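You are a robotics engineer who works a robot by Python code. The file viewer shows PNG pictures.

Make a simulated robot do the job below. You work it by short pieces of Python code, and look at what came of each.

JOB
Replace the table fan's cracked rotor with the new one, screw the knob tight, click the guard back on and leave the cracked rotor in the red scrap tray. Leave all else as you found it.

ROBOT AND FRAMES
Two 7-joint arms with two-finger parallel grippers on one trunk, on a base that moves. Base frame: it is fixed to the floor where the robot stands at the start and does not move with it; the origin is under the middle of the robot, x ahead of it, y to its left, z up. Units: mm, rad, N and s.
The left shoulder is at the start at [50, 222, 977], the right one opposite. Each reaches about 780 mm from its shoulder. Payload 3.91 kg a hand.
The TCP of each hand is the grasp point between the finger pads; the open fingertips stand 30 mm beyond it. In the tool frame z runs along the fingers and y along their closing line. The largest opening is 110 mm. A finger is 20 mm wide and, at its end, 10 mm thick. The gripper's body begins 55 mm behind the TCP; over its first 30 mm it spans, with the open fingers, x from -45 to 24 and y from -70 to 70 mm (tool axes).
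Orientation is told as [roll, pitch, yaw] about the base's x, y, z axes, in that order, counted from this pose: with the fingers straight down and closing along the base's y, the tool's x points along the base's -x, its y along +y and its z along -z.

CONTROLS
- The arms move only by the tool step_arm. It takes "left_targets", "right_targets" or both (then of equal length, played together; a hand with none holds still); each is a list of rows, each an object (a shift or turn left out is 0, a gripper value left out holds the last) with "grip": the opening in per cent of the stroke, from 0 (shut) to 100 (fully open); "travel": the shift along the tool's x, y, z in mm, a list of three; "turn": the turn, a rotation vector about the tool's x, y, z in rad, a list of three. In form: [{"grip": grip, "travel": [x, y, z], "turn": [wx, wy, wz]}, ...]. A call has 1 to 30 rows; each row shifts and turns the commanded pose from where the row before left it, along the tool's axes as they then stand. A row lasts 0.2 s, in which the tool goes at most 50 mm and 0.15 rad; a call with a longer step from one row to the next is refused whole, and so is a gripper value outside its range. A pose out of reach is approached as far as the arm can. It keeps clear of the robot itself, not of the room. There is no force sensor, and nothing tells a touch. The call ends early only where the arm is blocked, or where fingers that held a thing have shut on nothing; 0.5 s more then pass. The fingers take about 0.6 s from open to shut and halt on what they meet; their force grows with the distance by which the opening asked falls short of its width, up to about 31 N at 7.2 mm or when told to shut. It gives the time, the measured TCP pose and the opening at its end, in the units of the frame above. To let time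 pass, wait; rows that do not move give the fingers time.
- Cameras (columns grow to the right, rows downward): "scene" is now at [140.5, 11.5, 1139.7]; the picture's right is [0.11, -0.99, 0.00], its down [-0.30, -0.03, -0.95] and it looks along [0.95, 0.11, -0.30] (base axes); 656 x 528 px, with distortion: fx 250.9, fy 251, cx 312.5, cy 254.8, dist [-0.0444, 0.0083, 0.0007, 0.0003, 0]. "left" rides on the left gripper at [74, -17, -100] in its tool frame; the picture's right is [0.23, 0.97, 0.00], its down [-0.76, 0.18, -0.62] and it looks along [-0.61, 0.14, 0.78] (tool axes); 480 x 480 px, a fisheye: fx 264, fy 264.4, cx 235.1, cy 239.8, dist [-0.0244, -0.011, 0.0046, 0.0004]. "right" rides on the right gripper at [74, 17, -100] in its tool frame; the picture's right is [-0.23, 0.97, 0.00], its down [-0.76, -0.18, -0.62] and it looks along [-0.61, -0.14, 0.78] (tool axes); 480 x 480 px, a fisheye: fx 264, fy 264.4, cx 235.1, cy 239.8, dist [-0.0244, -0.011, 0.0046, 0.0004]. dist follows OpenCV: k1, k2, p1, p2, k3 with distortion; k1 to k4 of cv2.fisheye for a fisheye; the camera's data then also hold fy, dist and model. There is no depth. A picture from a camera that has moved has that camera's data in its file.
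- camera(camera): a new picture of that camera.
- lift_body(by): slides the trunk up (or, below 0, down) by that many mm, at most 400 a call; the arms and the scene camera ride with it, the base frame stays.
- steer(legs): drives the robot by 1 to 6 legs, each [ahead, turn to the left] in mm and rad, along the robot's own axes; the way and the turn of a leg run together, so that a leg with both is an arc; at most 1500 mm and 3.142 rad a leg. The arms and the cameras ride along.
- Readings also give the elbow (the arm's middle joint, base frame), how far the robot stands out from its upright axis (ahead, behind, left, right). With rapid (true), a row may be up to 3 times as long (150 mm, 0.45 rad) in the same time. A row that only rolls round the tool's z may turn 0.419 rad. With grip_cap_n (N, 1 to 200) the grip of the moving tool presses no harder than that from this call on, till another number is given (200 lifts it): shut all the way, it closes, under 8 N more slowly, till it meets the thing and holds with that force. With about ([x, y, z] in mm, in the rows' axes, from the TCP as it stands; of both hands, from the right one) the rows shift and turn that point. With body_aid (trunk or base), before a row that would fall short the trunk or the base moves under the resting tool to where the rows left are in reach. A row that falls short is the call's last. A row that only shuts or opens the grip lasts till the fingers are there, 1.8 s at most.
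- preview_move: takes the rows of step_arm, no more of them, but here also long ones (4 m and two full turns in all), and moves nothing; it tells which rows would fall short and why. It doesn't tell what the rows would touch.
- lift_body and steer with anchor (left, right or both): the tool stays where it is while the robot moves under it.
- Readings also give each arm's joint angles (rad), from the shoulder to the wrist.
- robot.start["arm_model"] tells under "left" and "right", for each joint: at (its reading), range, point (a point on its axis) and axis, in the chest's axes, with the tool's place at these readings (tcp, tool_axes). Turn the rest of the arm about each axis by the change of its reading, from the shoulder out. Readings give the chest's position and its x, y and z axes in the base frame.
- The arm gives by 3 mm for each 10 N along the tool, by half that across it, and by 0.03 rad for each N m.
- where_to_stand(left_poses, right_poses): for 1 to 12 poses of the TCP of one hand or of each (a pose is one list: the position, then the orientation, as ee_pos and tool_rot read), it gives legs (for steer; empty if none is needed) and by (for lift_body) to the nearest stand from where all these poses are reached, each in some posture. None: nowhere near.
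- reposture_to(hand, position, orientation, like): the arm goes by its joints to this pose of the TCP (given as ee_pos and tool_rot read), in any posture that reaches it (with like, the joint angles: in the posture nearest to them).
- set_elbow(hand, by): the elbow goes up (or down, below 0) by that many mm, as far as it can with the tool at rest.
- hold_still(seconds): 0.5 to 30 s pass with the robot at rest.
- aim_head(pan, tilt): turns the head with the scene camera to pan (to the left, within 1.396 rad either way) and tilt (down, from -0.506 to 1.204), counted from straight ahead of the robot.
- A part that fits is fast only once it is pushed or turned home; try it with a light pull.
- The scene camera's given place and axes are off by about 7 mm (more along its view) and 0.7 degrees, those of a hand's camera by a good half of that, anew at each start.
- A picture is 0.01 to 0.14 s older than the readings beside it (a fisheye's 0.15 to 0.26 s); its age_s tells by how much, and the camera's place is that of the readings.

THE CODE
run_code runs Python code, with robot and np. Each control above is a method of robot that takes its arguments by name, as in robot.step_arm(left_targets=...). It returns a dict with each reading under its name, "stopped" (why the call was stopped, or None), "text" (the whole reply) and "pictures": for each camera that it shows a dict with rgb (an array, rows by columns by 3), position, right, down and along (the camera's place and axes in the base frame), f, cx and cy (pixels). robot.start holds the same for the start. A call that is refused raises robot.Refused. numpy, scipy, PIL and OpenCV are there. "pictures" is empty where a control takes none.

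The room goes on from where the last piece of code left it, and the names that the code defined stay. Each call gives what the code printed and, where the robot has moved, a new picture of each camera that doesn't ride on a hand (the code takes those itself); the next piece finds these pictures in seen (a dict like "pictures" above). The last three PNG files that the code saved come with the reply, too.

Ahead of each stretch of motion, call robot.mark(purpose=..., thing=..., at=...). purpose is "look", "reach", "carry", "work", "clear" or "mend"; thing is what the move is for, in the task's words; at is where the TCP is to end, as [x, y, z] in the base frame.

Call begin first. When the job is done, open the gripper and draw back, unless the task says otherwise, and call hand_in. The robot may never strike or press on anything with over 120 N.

Request:
begin()

```text
The code runs in /workdir/runs/start0.
t: 0.0
left_ee_pos: [388.0, 111.9, 1056.6]
left_tool_rot: [0.0, 0.001, 0.002]
left_grip_width: 110.1
left_joint angles: [2.087, 0.496, -1.353, 1.553, -1.08, 2.011, -1.918]
left_elbow: [283.5, 348.0, 1115.0]
right_ee_pos: [343.2, -213.2, 1002.7]
right_tool_rot: [0.0, -0.001, 0.0]
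right_grip_width: 110.2
right_joint angles: [1.977, 0.906, -1.292, 1.944, -1.077, 2.011, -1.953]
right_elbow: [230.3, -441.9, 1064.3]
trunk travel left (down, up): [-219.0, 264.0]
robot x, y, heading: [0.7, 1.5, 0.004]
stands out: [433.0, 293.0, 414.0, 511.0]
chest position: [0.4, -0.1, 976.7]
chest axes: [[1.0, 0.0, 0.0], [0.0, 1.0, 0.0], [0.0, 0.0, 1.0]]
head pan, tilt: [0.115, 0.305]
at 0 s; pictures: scene
```

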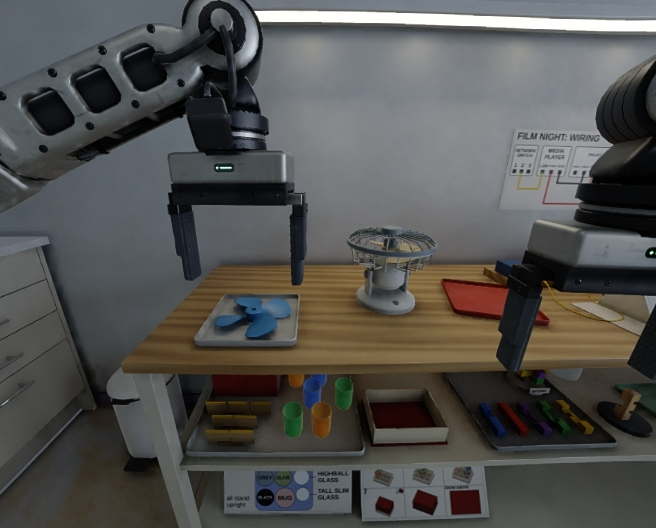

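```python
from PIL import Image
import cv2, json
print(robot.start.keys())
print(robot.start['arm_model'])
P={}
for c in ['scene','left','right']:
    r=robot.camera(camera=c)
    p=r['pictures'][c]; P[c]=p
    print(c,{k:v for k,v in p.items() if k!='rgb'})
    Image.fromarray(p['rgb']).save(c+'0.png')
im=Image.fromarray(P['scene']['rgb']).crop((180,200,580,380)).resize((1600,720),Image.LANCZOS); im.save('z.png')
print(r['text'])
```

```text
dict_keys(['stopped', 'text', 't', 'left_ee_pos', 'left_tool_rot', 'left_grip_width', 'left_joint angles', 'left_elbow', 'right_ee_pos', 'right_tool_rot', 'right_grip_width', 'right_joint angles', 'right_elbow', 'trunk travel left (down, up)', 'robot x, y, heading', 'stands out', 'chest position', 'chest axes', 'head pan, tilt', 'pictures', 'arm_model'])
{'left': {'at': [2.08741, 0.49515, -1.35211, 1.55299, -1.08001, 2.00992, -1.91899], 'range': [[-1.15192, 2.96706], [-0.40143, 2.56563], [-2.56563, 2.56563], [0.03491, 2.51327], [-2.86234, 2.86234], [-2.00713, 2.00713], [-3.00197, 3.00197]], 'point': [[50.0, 157.8, 0.0], [50.0, 222.2, 0.0], [118.3, 264.7, 38.8], [283.6, 346.5, 137.7], [327.4, 277.9, 185.4], [388.0, 111.4, 268.7], [388.0, 111.4, 213.7]], 'axis': [[0.0, -1.0, 0.0], [-0.4939, 0.0, 0.8695], [-0.7651, -0.4751, -0.4346], [0.5717, -0.1909, -0.7979], [-0.3097, 0.8504, -0.4254], [0.9395, 0.3424, 0.0005], [-0.0006, 0.0, 1.0]], 'slides': [False, False, False, False, False, False, False], 'tcp': [388.1, 111.4, 78.7], 'tool_axes': [[-1.0, -0.0014, -0.0006], [-0.0014, 1.0, 0.0], [0.0006, 0.0, -1.0]]}, 'right': {'at': [1.97781, 0.90565, -1.29154, 1.94482, -1.07634, 2.00992, -1.95337], 'range': [[-1.15192, 2.96706], [-0.40143, 2.56563], [-2.56563, 2.56563], [0.03491, 2.51327], [-2.86234, 2.86234], [-2.00713, 2.00713], [-3.00197, 3.00197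]], 'point': [[50.0, -157.8, 0.0], [50.0, -222.2, 0.0], [100.6, -292.5, 21.8], [230.4, -444.5, 83.8], [276.3, -377.5, 131.5], [342.5, -213.0, 214.8], [342.5, -213.0, 159.8]], 'axis': [[0.0, -1.0, 0.0], [0.3959, 0.0, -0.9183], [0.5667, -0.7869, 0.2444], [-0.5798, -0.1701, 0.7968], [0.3379, 0.8397, 0.4252], [-0.9277, 0.3733, 0.0002], [-0.0001, 0.0001, -1.0]], 'slides': [False, False, False, False, False, False, False], 'tcp': [342.5, -213.0, 24.8], 'tool_axes': [[-1.0, 0.0, 0.0001], [0.0, 1.0, 0.0001], [-0.0001, 0.0001, -1.0]]}}
scene {'position': array([ 140.5,   11.5, 1139.7]), 'right': array([ 0.1142, -0.9935,  0.    ]), 'down': array([-0.2991, -0.0344, -0.9536]), 'along': array([ 0.9474,  0.1089, -0.3011]), 'f': 250.9, 'cx': 312.5, 'cy': 254.8, 'fy': 251.0, 'dist': array([-0.0444,  0.0083,  0.0007,  0.0003,  0.    ]), 'model': 'radial', 'age_s': 0.047}
left {'position': array([ 314.7,   94.4, 1154.5]), 'right': array([-0.2282,  0.9736, -0.0013]), 'down': array([0.7611, 0.1792, 0.6234]), 'along': array([ 0.6072,  0.1413, -0.7819]), 'f': 264.0, 'cx': 235.1, 'cy': 239.8, 'fy': 264.4, 'dist': array([-0.0244, -0.011 ,  0.0046,  0.0004]), 'model': 'fisheye', 'age_s': 0.188}
right {'position': array([ 268.9, -196.3, 1102.6]), 'right': array([ 2.287e-01,  9.734e-01, -4.000e-04]), 'down': array([ 0.7621, -0.1789,  0.6223]), 'along': array([ 0.6058, -0.1427, -0.7828]), 'f': 264.0, 'cx': 235.1, 'cy': 239.8, 'fy': 264.4, 'dist': array([-0.0244, -0.011 ,  0.0046,  0.0004]), 'model': 'fisheye', 'age_s': 0.166}
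taken
at 0 s; pictures: left0.png, right0.png, z.png
```

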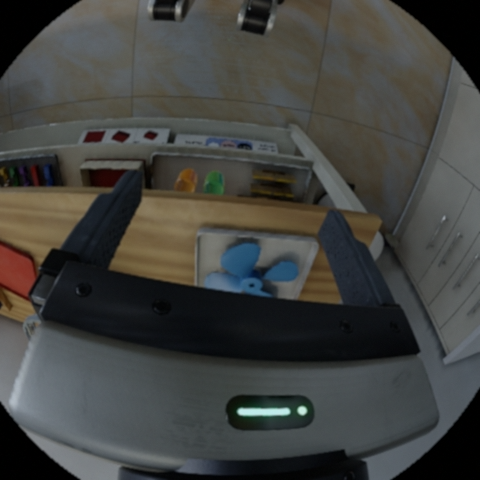

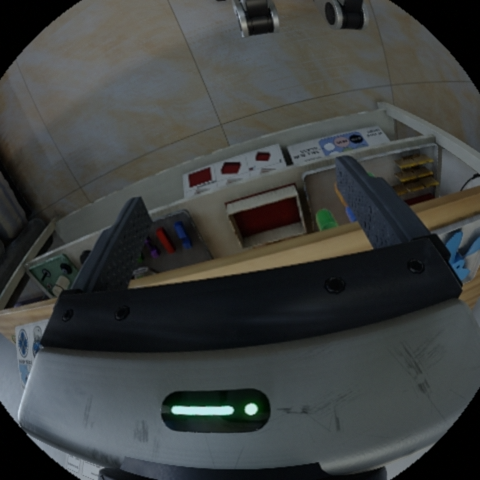

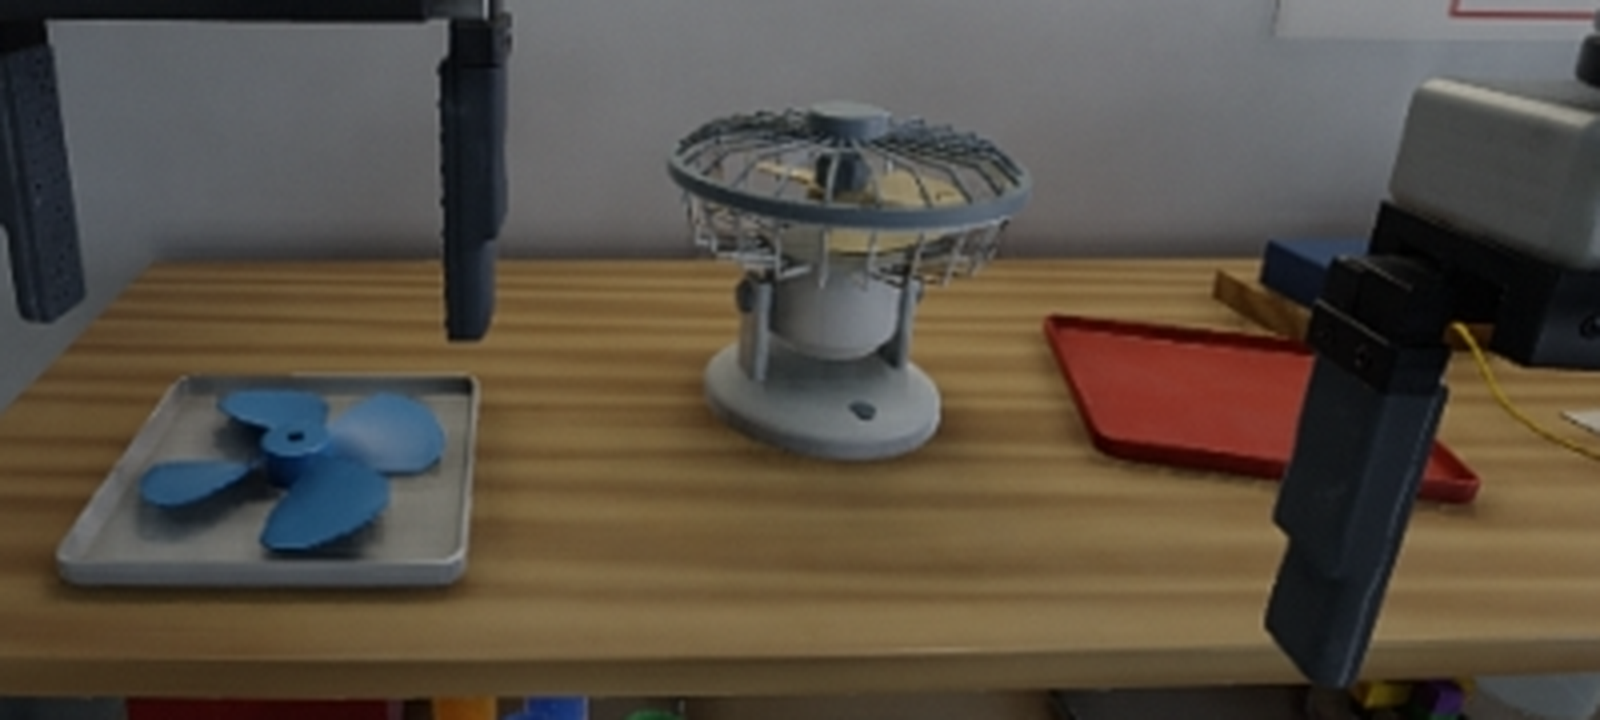

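```python
from scipy.spatial.transform import Rotation as Rot
from scipy.optimize import least_squares
np.set_printoptions(precision=3,suppress=True)
def K(p): return np.array([[p['f'],0,p['cx']],[0,p['fy'],p['cy']],[0,0,1.]])
def Rc(p): return np.array([p['right'],p['down'],p['along']],float)
def ray(p,uv):
    a=np.array(uv,float).reshape(-1,1,2)
    if p['model']=='fisheye': n=cv2.fisheye.undistortPoints(a,K(p),np.array(p['dist'],float))
    else: n=cv2.undistortPointsIter(a,K(p),np.array(p['dist'],float),None,None,(3,50,1e-9))
    n=n.reshape(-1,2); d=np.c_[n,np.ones(len(n))]@Rc(p); d/=np.linalg.norm(d,axis=1)[:,None]
    return d[0] if np.ndim(uv)==1 else d
def proj(p,X):
    Y=(np.array(X,float).reshape(-1,3)-p['position'])@Rc(p).T
    if p['model']=='fisheye':
        r=np.hypot(Y[:,0],Y[:,1]); th=np.arctan2(r,Y[:,2]); k=p['dist']
        td=th*(1+k[0]*th**2+k[1]*th**4+k[2]*th**6+k[3]*th**8)
        u=np.c_[p['cx']+p['f']*td*Y[:,0]/r,p['cy']+p['fy']*td*Y[:,1]/r]
    else:
        u=cv2.projectPoints(Y.reshape(-1,1,3),np.zeros(3),np.zeros(3),K(p),np.array(p['dist'],float))[0].reshape(-1,2)
    return u[0] if np.ndim(X)==1 else u
def onz(p,uv,z):
    d=ray(p,uv); o=np.array(p['position'])
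    return o+d*((z-o[2])/d[...,2])[...,None]
def tri(*obs):
    A=np.zeros((3,3));b=np.zeros(3)
    for p,uv in obs:
        d=ray(p,uv);M=np.eye(3)-np.outer(d,d);A+=M;b+=M@p['position']
    X=np.linalg.solve(A,b)
    return X,[np.round(proj(p,X)-uv,1) for p,uv in obs]
from PIL import ImageDraw
def zoom(p,box,s,name,pts=None,grid=True,gain=1.0,rot=False):
    x0,y0,x1,y1=box
    a=np.clip(p['rgb'].astype(float)*gain,0,255).astype(np.uint8)
    im=Image.fromarray(a).crop(box).resize((int((x1-x0)*s),int((y1-y0)*s)),Image.BICUBIC)
    d=ImageDraw.Draw(im)
    st=10 if s>=4 else 20 if s>=2.5 else 40
    if grid:
        for x in range(-(-x0//st)*st,x1,st):
            X=(x-x0+.5)*s; d.line([(X,0),(X,8)],fill='yellow'); d.text((X+2,8),str(x),fill='yellow')
        for y in range(-(-y0//st)*st,y1,st):
            Y=(y-y0+.5)*s; d.line([(0,Y),(8,Y)],fill='yellow'); d.text((10,Y-4),str(y),fill='yellow')
    if pts is not None:
        for u,v in np.array(pts).reshape(-1,2):
            X=(u-x0+.5)*s;Y=(v-y0+.5)*s; d.ellipse([X-1,Y-1,X+1,Y+1],fill='red')
    im.save(name)
zoom(P['scene'],(185,280,315,360),10,'a.png',gain=1.3)
zoom(P['left'],(185,215,330,315),8,'b.png',gain=1.3)
zoom(P['scene'],(335,215,450,325),10,'c.png',gain=1.4)
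```

```text
at 0 s; pictures: a.png, b.png, c.png
```

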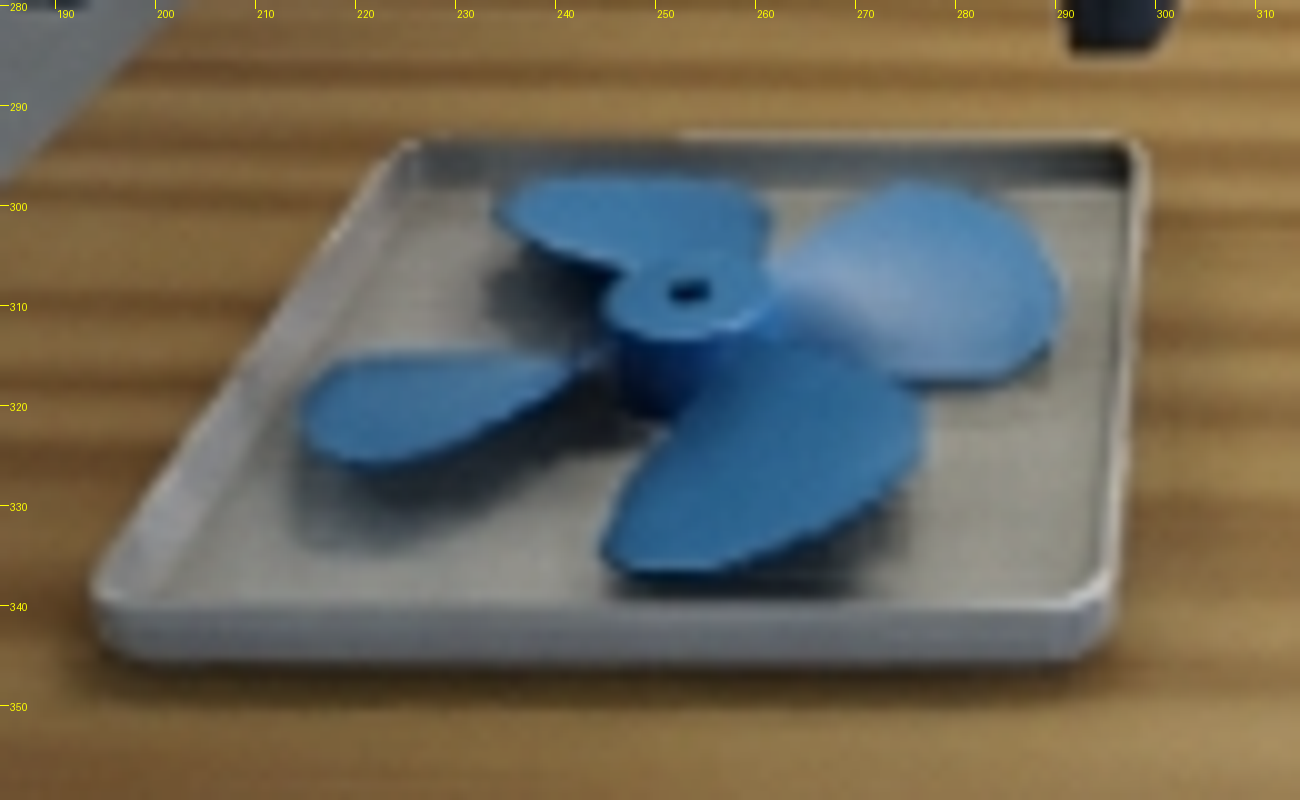

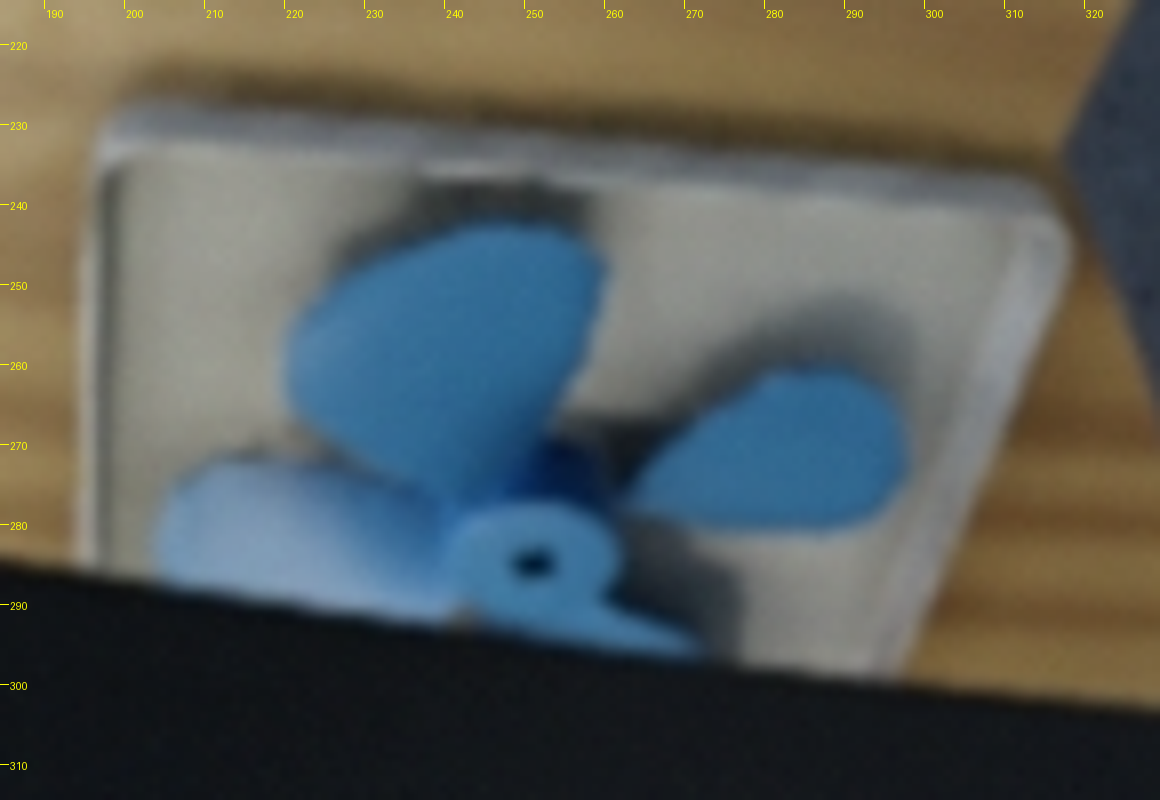

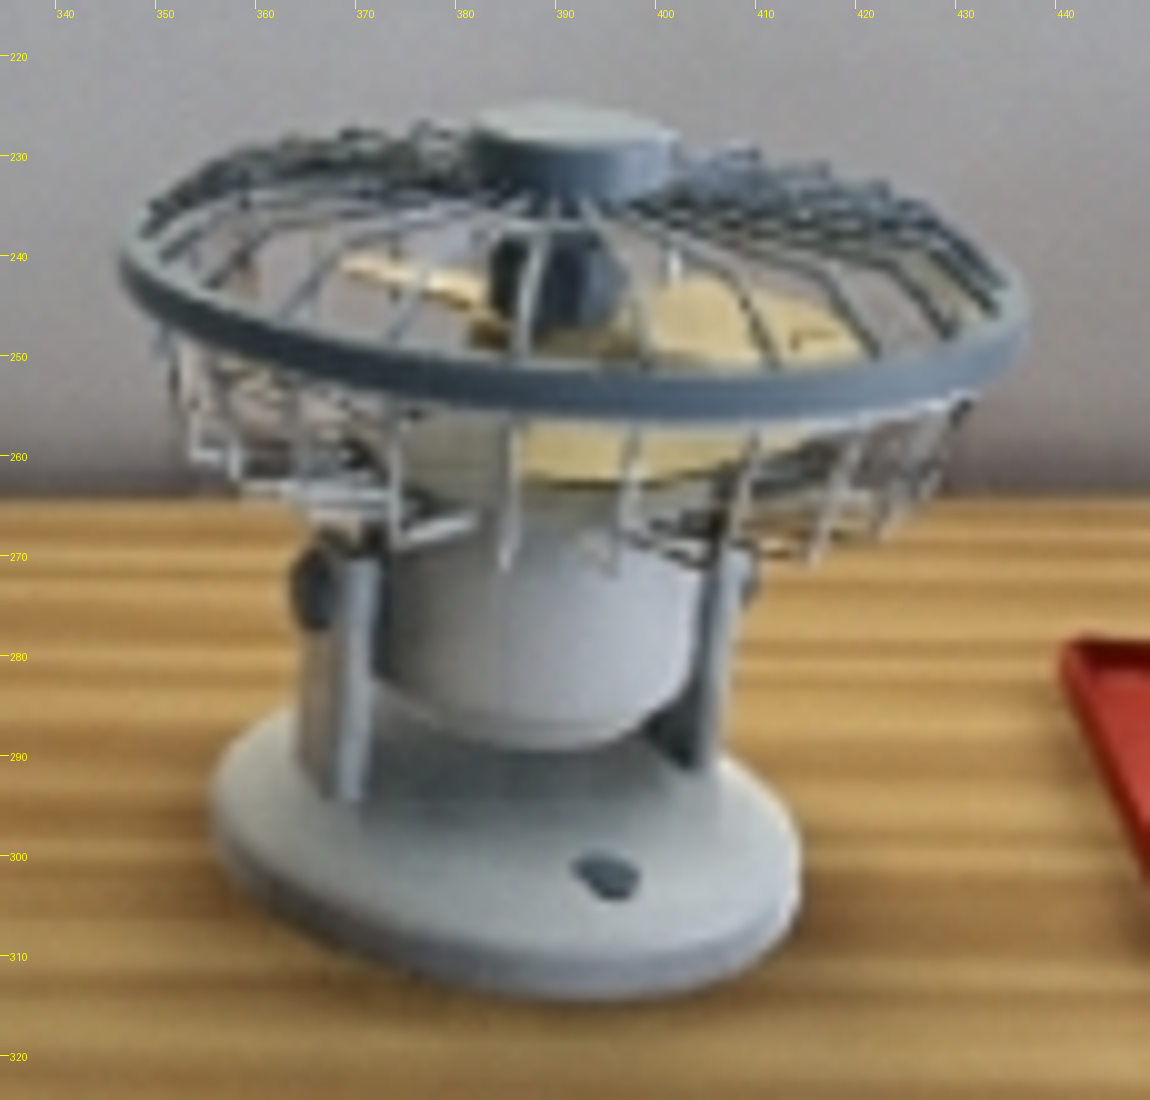

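```python
S=P['scene'];L=P['left'];R=P['right']
print('hub',tri((S,(253.4,308.5)),(L,(251.2,284.8))))
print('tray c',tri((S,(295,339)),(L,(197.5,234))))
print('tray c',tri((S,(194,339)),(L,(317.5,243))))
print('table corner',tri((S,(121,366)),(L,(381,220))))
zoom(R,(400,200,480,310),8,'a.png',gain=1.5)
zoom(R,(0,270,100,410),7,'b.png',gain=1.5)
zoom(S,(430,240,656,380),6,'c.png',gain=1.3)
```

```text
hub (array([645.969, 205.348, 843.095]), [array([ 1.9, -0.7]), array([ 2.5, -0.8])])
tray c (array([576.696,  95.761, 817.686]), [array([ 1.2, -0.6]), array([ 1.6, -0.6])])
tray c (array([546.976, 298.526, 819.762]), [array([ 3.3, -0.3]), array([ 3.6, -0.4])])
table corner (array([492.043, 430.215, 780.788]), [array([3.7, 0.3]), array([3. , 0.1])])
at 0 s; pictures: a.png, b.png, c.png
```

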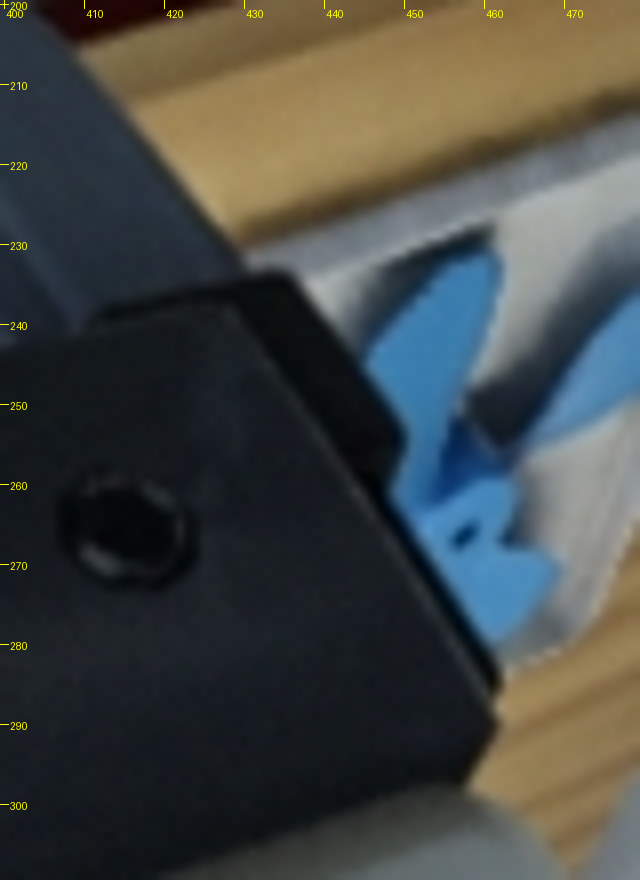

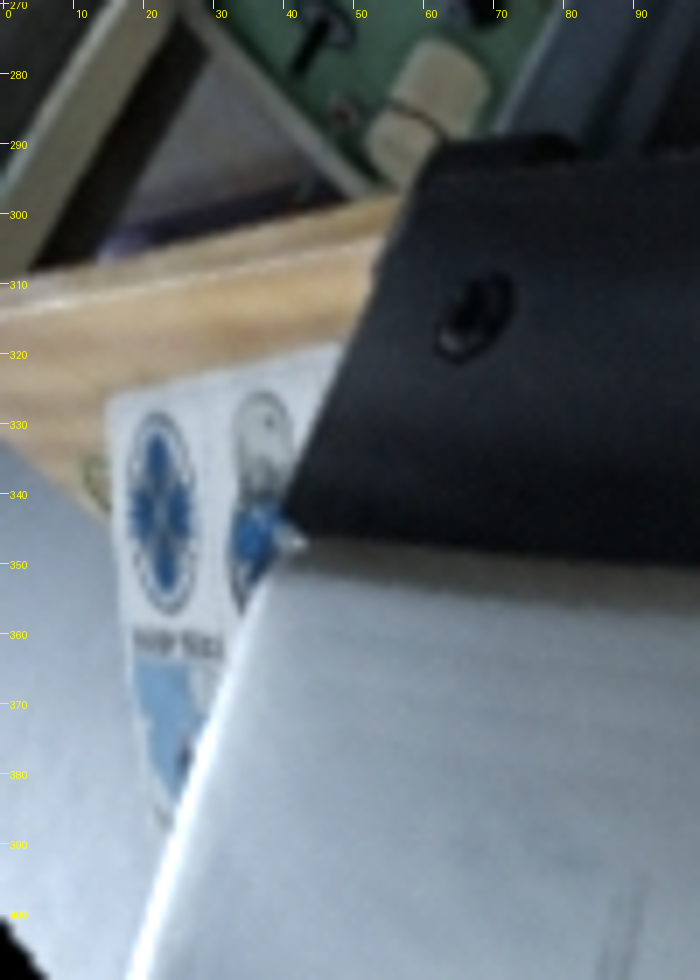

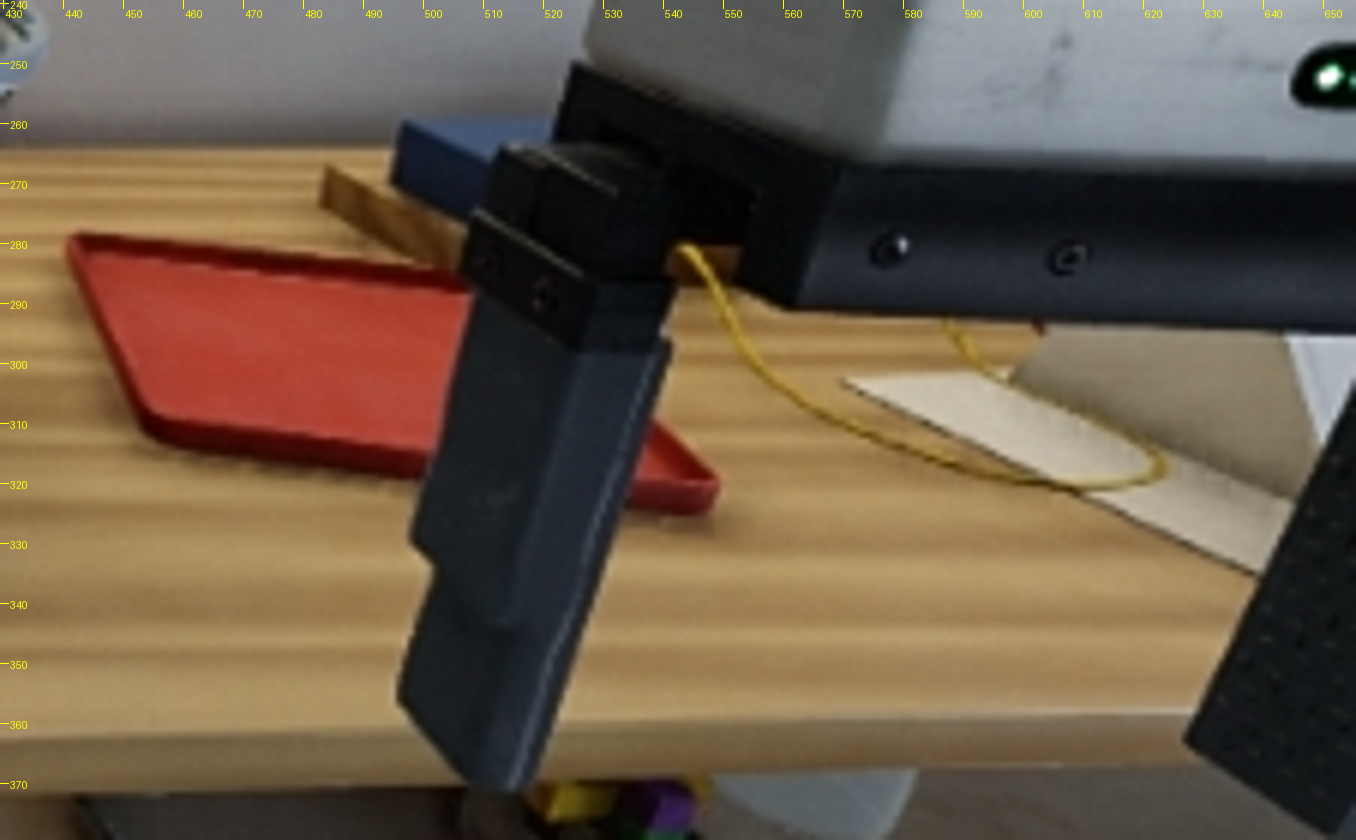

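```python
print('hub',tri((S,(253.4,308.5)),(L,(251.2,284.8)),(R,(457.3,266.5))))
print('hub',tri((L,(251.2,284.8)),(R,(457.3,266.5))))
print('hub',tri((S,(253.4,308.5)),(R,(457.3,266.5))))
for z in (780,800):
    print(z)
    for n,uv in dict(fanbase_front=(392,314),fanbaseL=(356,298),fanbaseR=(414,304),red1=(441,283),red2=(453,313),red3=(548,325),tabfl=(121,366),tabfr=(620,358),tabbl=(220,265),tabbr=(490,264),card1=(570,303),card2=(638,335)).items():
        print(n,onz(S,uv,z))
    print('card',onz(R,(14,327),z),onz(R,(48,318),z))
print(ray(S,(392,227)))
```

```text
hub (array([685.17 , 218.232, 811.488]), [array([3. , 2.4]), array([2.5, 1.2]), array([1.5, 1.1])])
hub (array([683.086, 213.024, 809.891]), [array([ 0.2, -0.5]), array([-0.1,  0.5])])
hub (array([703.658, 232.906, 800.609]), [array([0.2, 2.1]), array([0.9, 2.1])])
780
fanbase_front [ 763.172 -135.84   780.   ]
fanbaseL [847.952 -42.319 780.   ]
fanbaseR [ 827.585 -211.248  780.   ]
red1 [ 995.3   -348.474  780.   ]
red2 [ 785.511 -306.119  780.   ]
red3 [ 746.401 -529.6    780.   ]
tabfl [492.567 439.313 780.   ]
tabfr [ 627.273 -588.576  780.   ]
tabbl [1085.062  515.182  780.   ]
tabbr [1229.758 -640.43   780.   ]
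card1 [ 880.285 -691.5    780.   ]
card2 [ 720.876 -720.117  780.   ]
card [  734.761 -1155.597   780.   ] [ 676.407 -850.089  780.   ]
800
fanbase_front [ 728.55  -127.647  800.   ]
fanbaseL [808.617 -39.327 800.   ]
fanbaseR [ 789.382 -198.862  800.   ]
red1 [ 947.772 -328.459  800.   ]
red2 [ 749.647 -288.459  800.   ]
red3 [ 712.712 -499.513  800.   ]
tabfl [472.992 415.526 800.   ]
tabfr [ 600.208 -555.211  800.   ]
tabbl [1032.543  487.177  800.   ]
tabbr [1169.193 -604.182  800.   ]
card1 [ 839.152 -652.412  800.   ]
card2 [ 688.606 -679.438  800.   ]
card [  705.88  -1096.124   800.   ] [ 651.144 -809.557  800.   ]
[ 0.964 -0.193 -0.185]
at 0 s; pictures: none, as the robot has not moved
```

```python
print(onz(L,(257,30),10),onz(L,(168,18),10),onz(R,(258,33),10),onz(R,(345,27),10))
robot.mark(purpose='look',thing='card beside the table fan',at=robot.start['right_ee_pos'])
r=robot.aim_head(pan=-0.75,tilt=0.3)
print(r['text'])
def cam(c):
    return robot.camera(camera=c)['pictures'][c]
S1=cam('scene')
u=proj(S1,[700,-950,880]);print(u)
zoom(S1,(int(u[0])-80,int(u[1])-70,int(u[0])+80,int(u[1])+60),8,'a.png',gain=1.3)
```

```text
[140.379 141.994  10.   ] [ 146.86  -226.085   10.   ] [152.603 -79.452  10.   ] [153.028 284.319  10.   ]
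t: 1.6
left_ee_pos: [388.0, 111.8, 1056.6]
left_tool_rot: [0.0, 0.001, 0.002]
left_grip_width: 110.1
left_joint angles: [2.087, 0.496, -1.353, 1.553, -1.08, 2.011, -1.92]
left_elbow: [283.5, 348.0, 1115.0]
right_ee_pos: [343.2, -213.2, 1002.7]
right_tool_rot: [0.0, -0.001, 0.0]
right_grip_width: 110.2
right_joint angles: [1.977, 0.906, -1.292, 1.944, -1.077, 2.011, -1.953]
right_elbow: [230.3, -441.9, 1064.3]
trunk travel left (down, up): [-219.0, 264.0]
robot x, y, heading: [0.7, 1.5, 0.004]
stands out: [433.0, 293.0, 414.0, 511.0]
chest position: [0.4, -0.1, 976.7]
chest axes: [[1.0, 0.0, 0.0], [0.0, 1.0, 0.0], [0.0, 0.0, 1.0]]
head pan, tilt: [-0.75, 0.302]
[370.487 241.243]
at 2 s; pictures: scene, a.png
```

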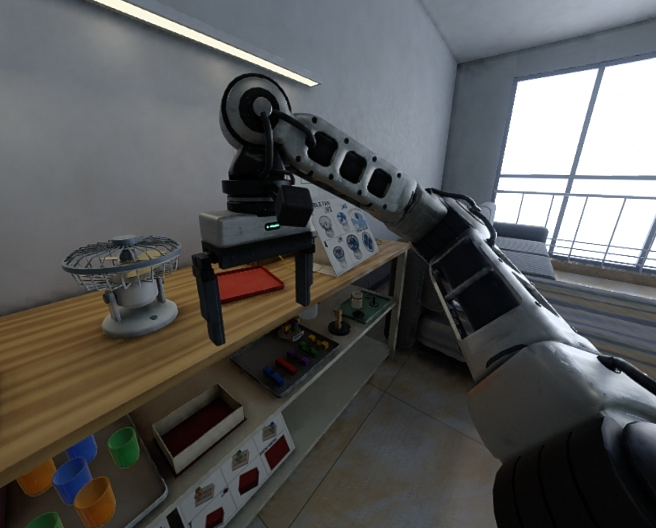

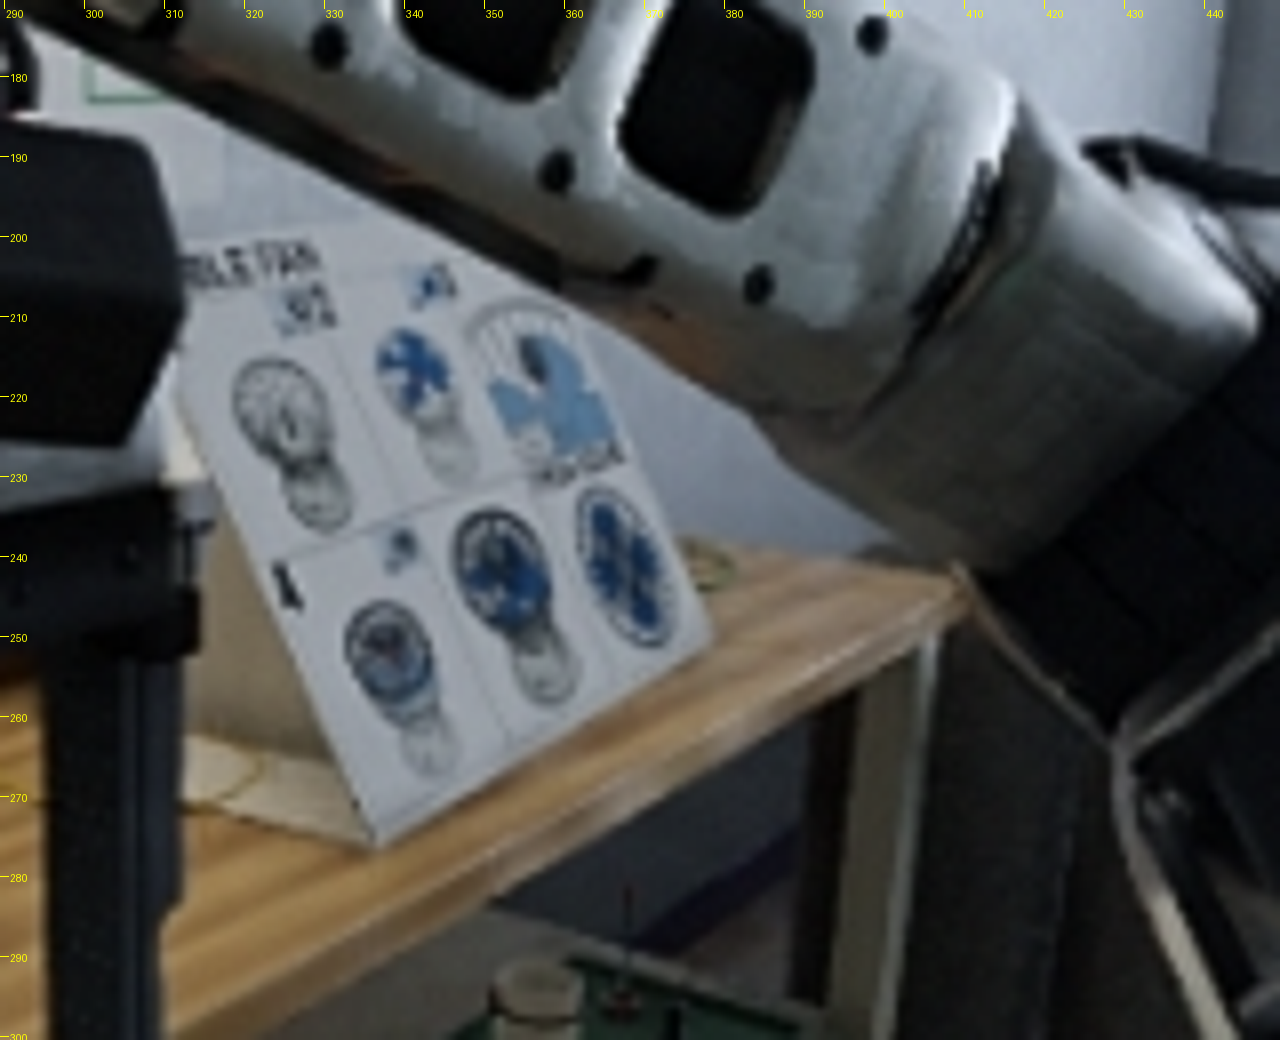

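```python
robot.mark(purpose='reach',thing='table fan',at=[343,-213,1182])
r=robot.lift_body(by=180)
S2=cam('scene')
r=robot.aim_head(pan=-0.25,tilt=0.62)
print(r['text'])
S3=cam('scene');L3=cam('left');R3=cam('right')
u=proj(S2,[760,-950,900]);print(u)
zoom(S2,(int(u[0])-60,int(u[1])-55,int(u[0])+60,int(u[1])+55),9,'a.png',gain=1.3)
Image.fromarray(np.hstack([L3['rgb'],R3['rgb']])).save('b.png')
```

```text
t: 5.6
left_ee_pos: [388.3, 111.5, 1236.7]
left_tool_rot: [0.0, 0.001, 0.002]
left_grip_width: 110.1
left_joint angles: [2.087, 0.496, -1.351, 1.553, -1.08, 2.012, -1.918]
left_elbow: [281.8, 346.0, 1293.6]
right_ee_pos: [343.3, -212.9, 1181.4]
right_tool_rot: [0.0, -0.001, 0.0]
right_grip_width: 110.2
right_joint angles: [1.979, 0.906, -1.293, 1.944, -1.077, 2.009, -1.955]
right_elbow: [232.8, -444.8, 1241.2]
trunk travel left (down, up): [-399.0, 84.0]
robot x, y, heading: [0.7, 1.5, 0.004]
stands out: [433.0, 293.0, 414.0, 511.0]
chest position: [0.4, 0.1, 1157.1]
chest axes: [[1.0, 0.0, 0.0], [0.0, 1.0, 0.0], [0.0, 0.0, 1.0]]
head pan, tilt: [-0.25, 0.618]
[357.094 272.653]
at 6 s; pictures: scene, a.png, b.png
```

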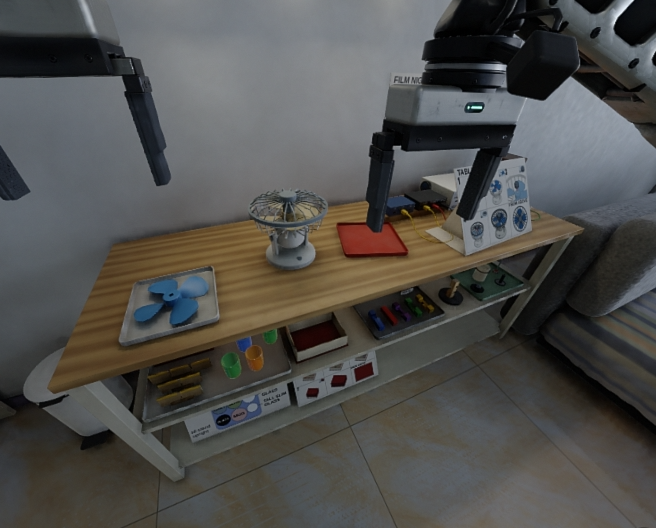

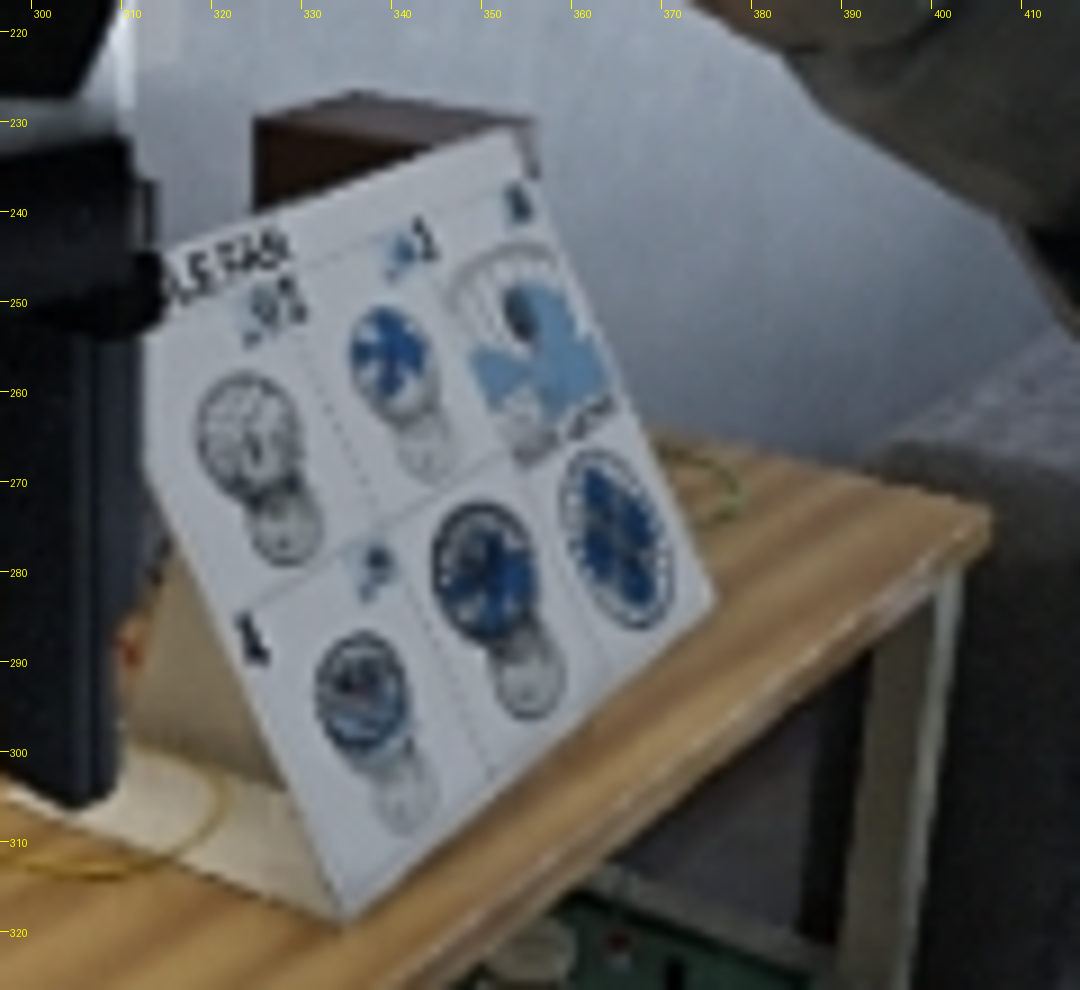

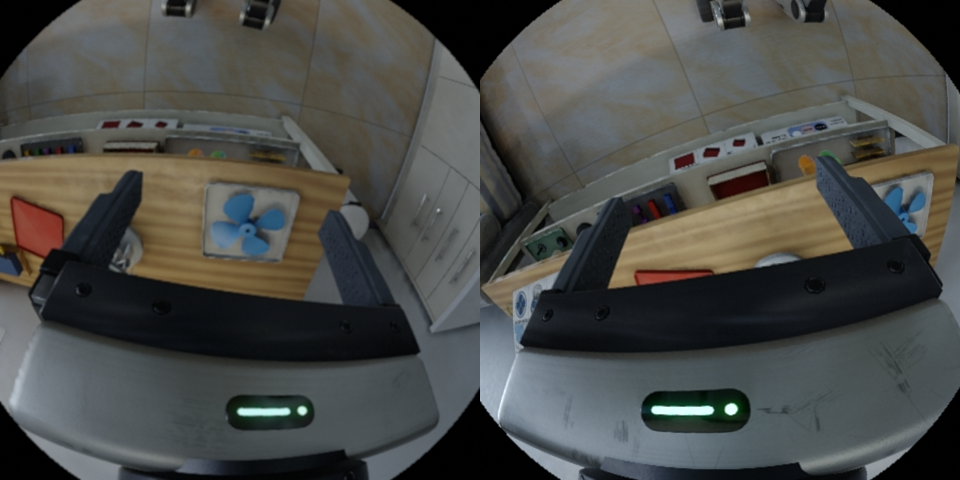

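```python
zoom(S3,(235,178,420,280),8,'a.png',gain=1.3)
zoom(S3,(40,255,230,400),7,'b.png',gain=1.3)
zoom(S1,(55,225,190,345),9,'c.png',gain=1.5)
```

```text
at 6 s; pictures: a.png, b.png, c.png
```

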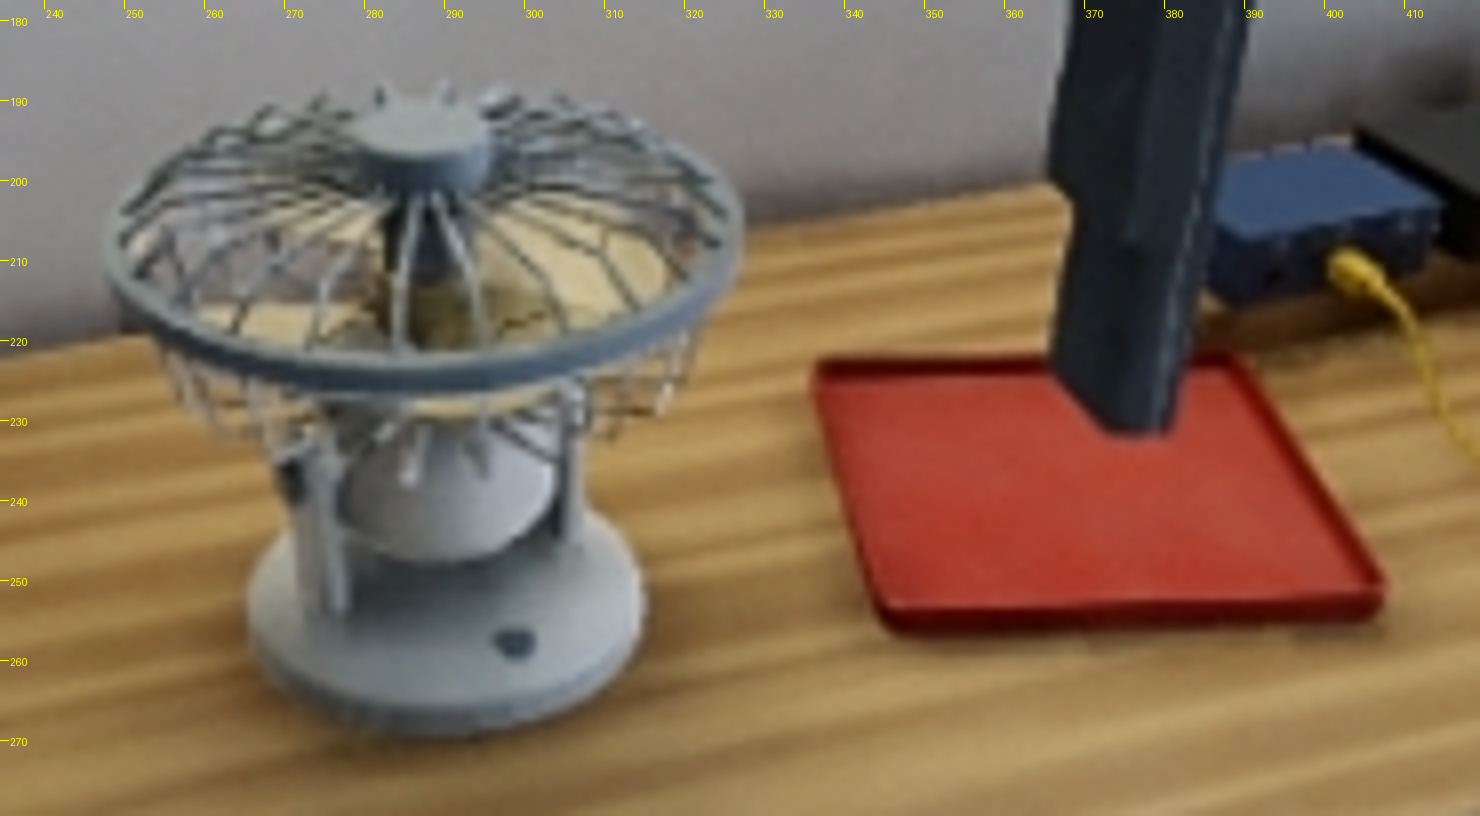

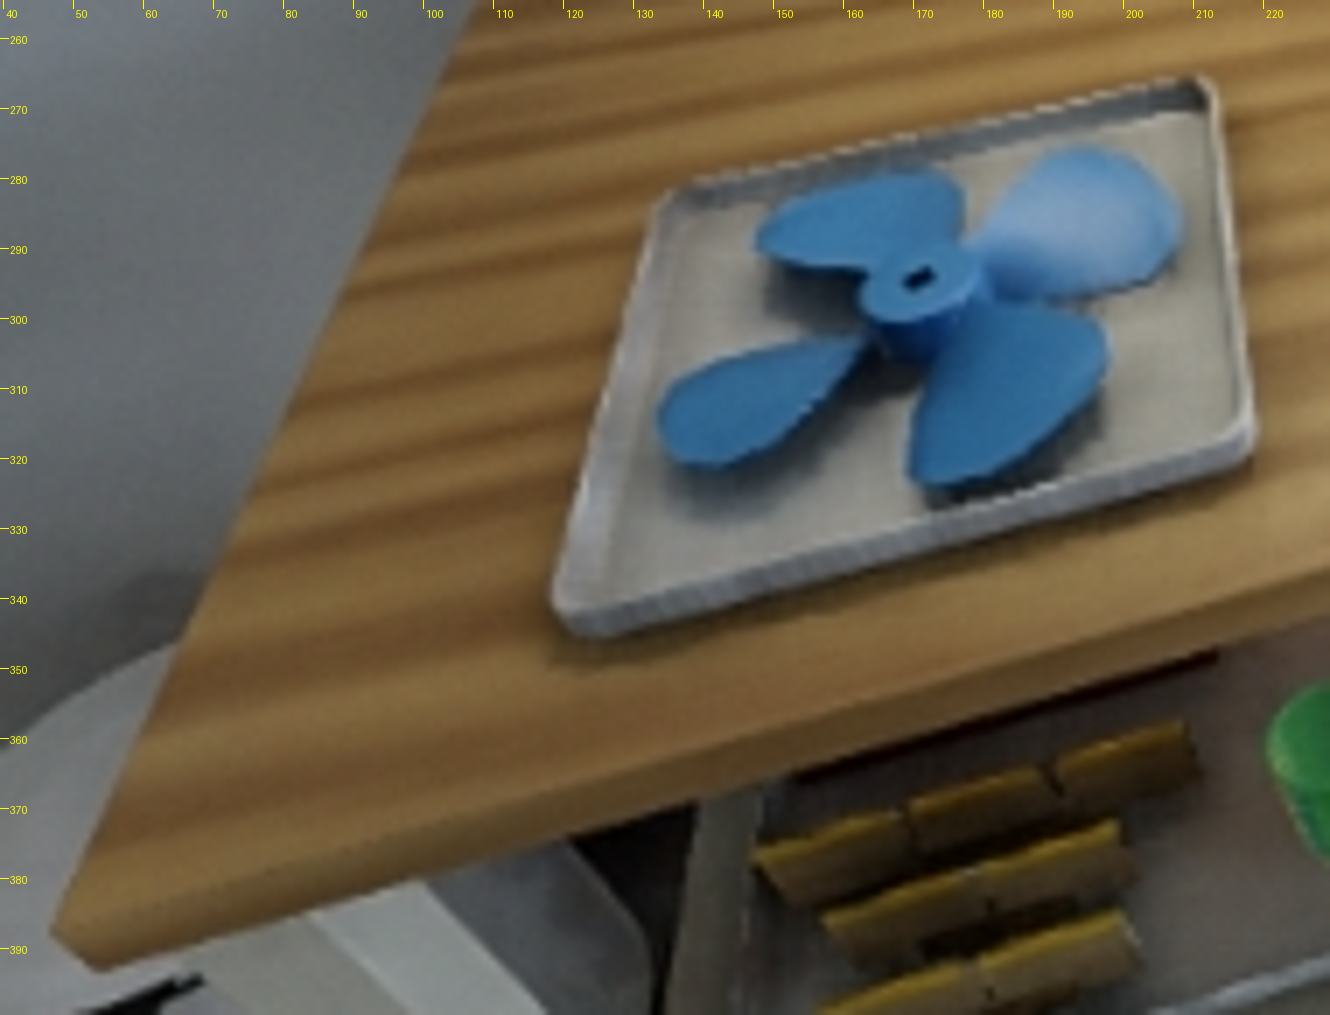

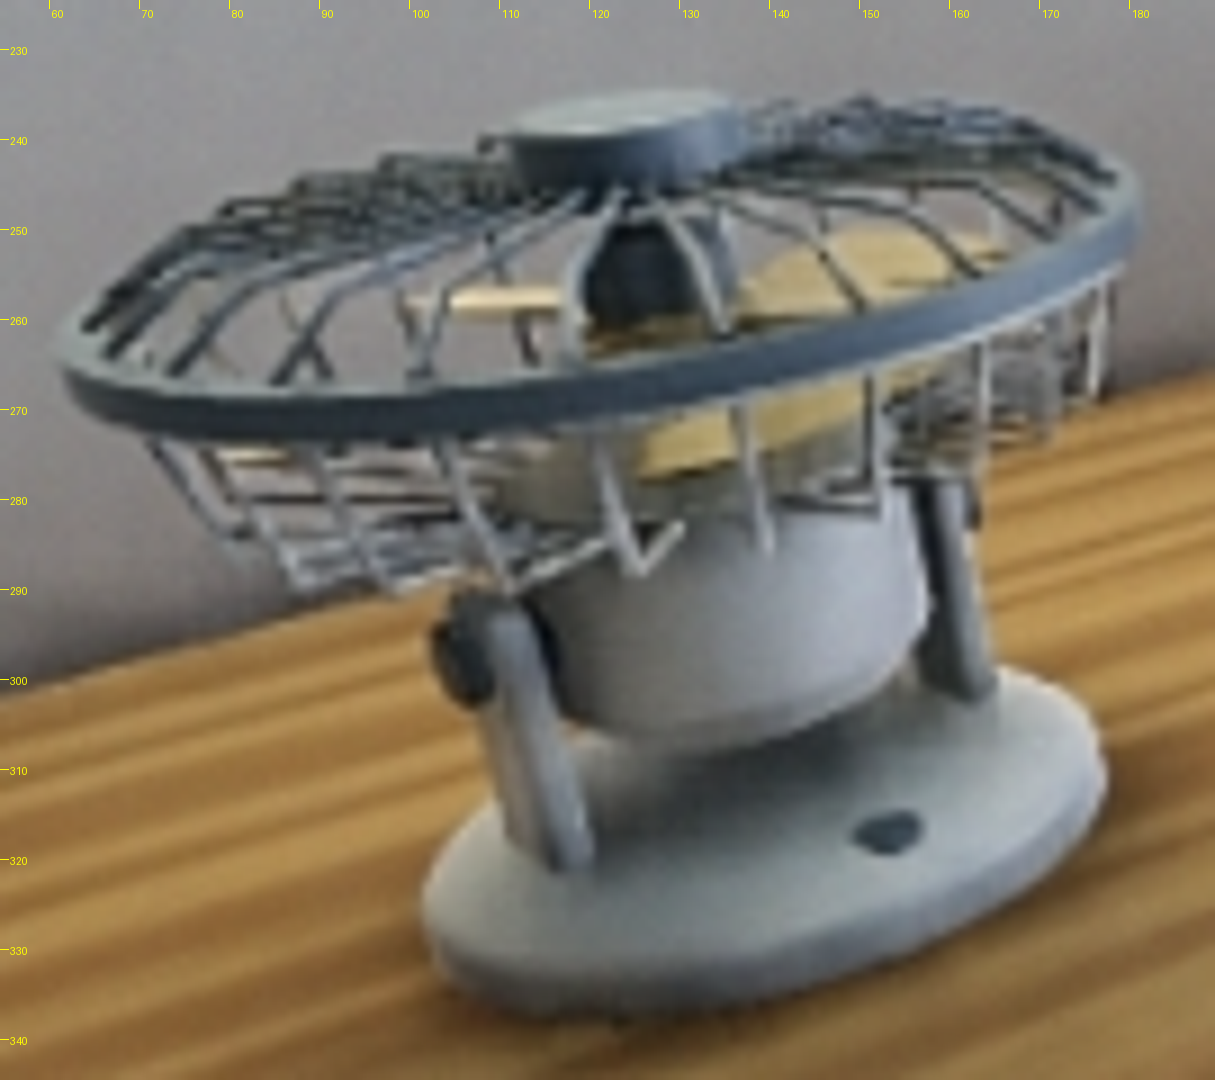

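```python
zoom(L3,(190,165,360,275),8,'a.png',gain=1.3)
zoom(R3,(380,135,480,245),8,'b.png',gain=1.3)
zoom(R3,(140,240,330,295),7,'c.png',gain=1.5)
```

```text
at 6 s; pictures: a.png, b.png, c.png
```

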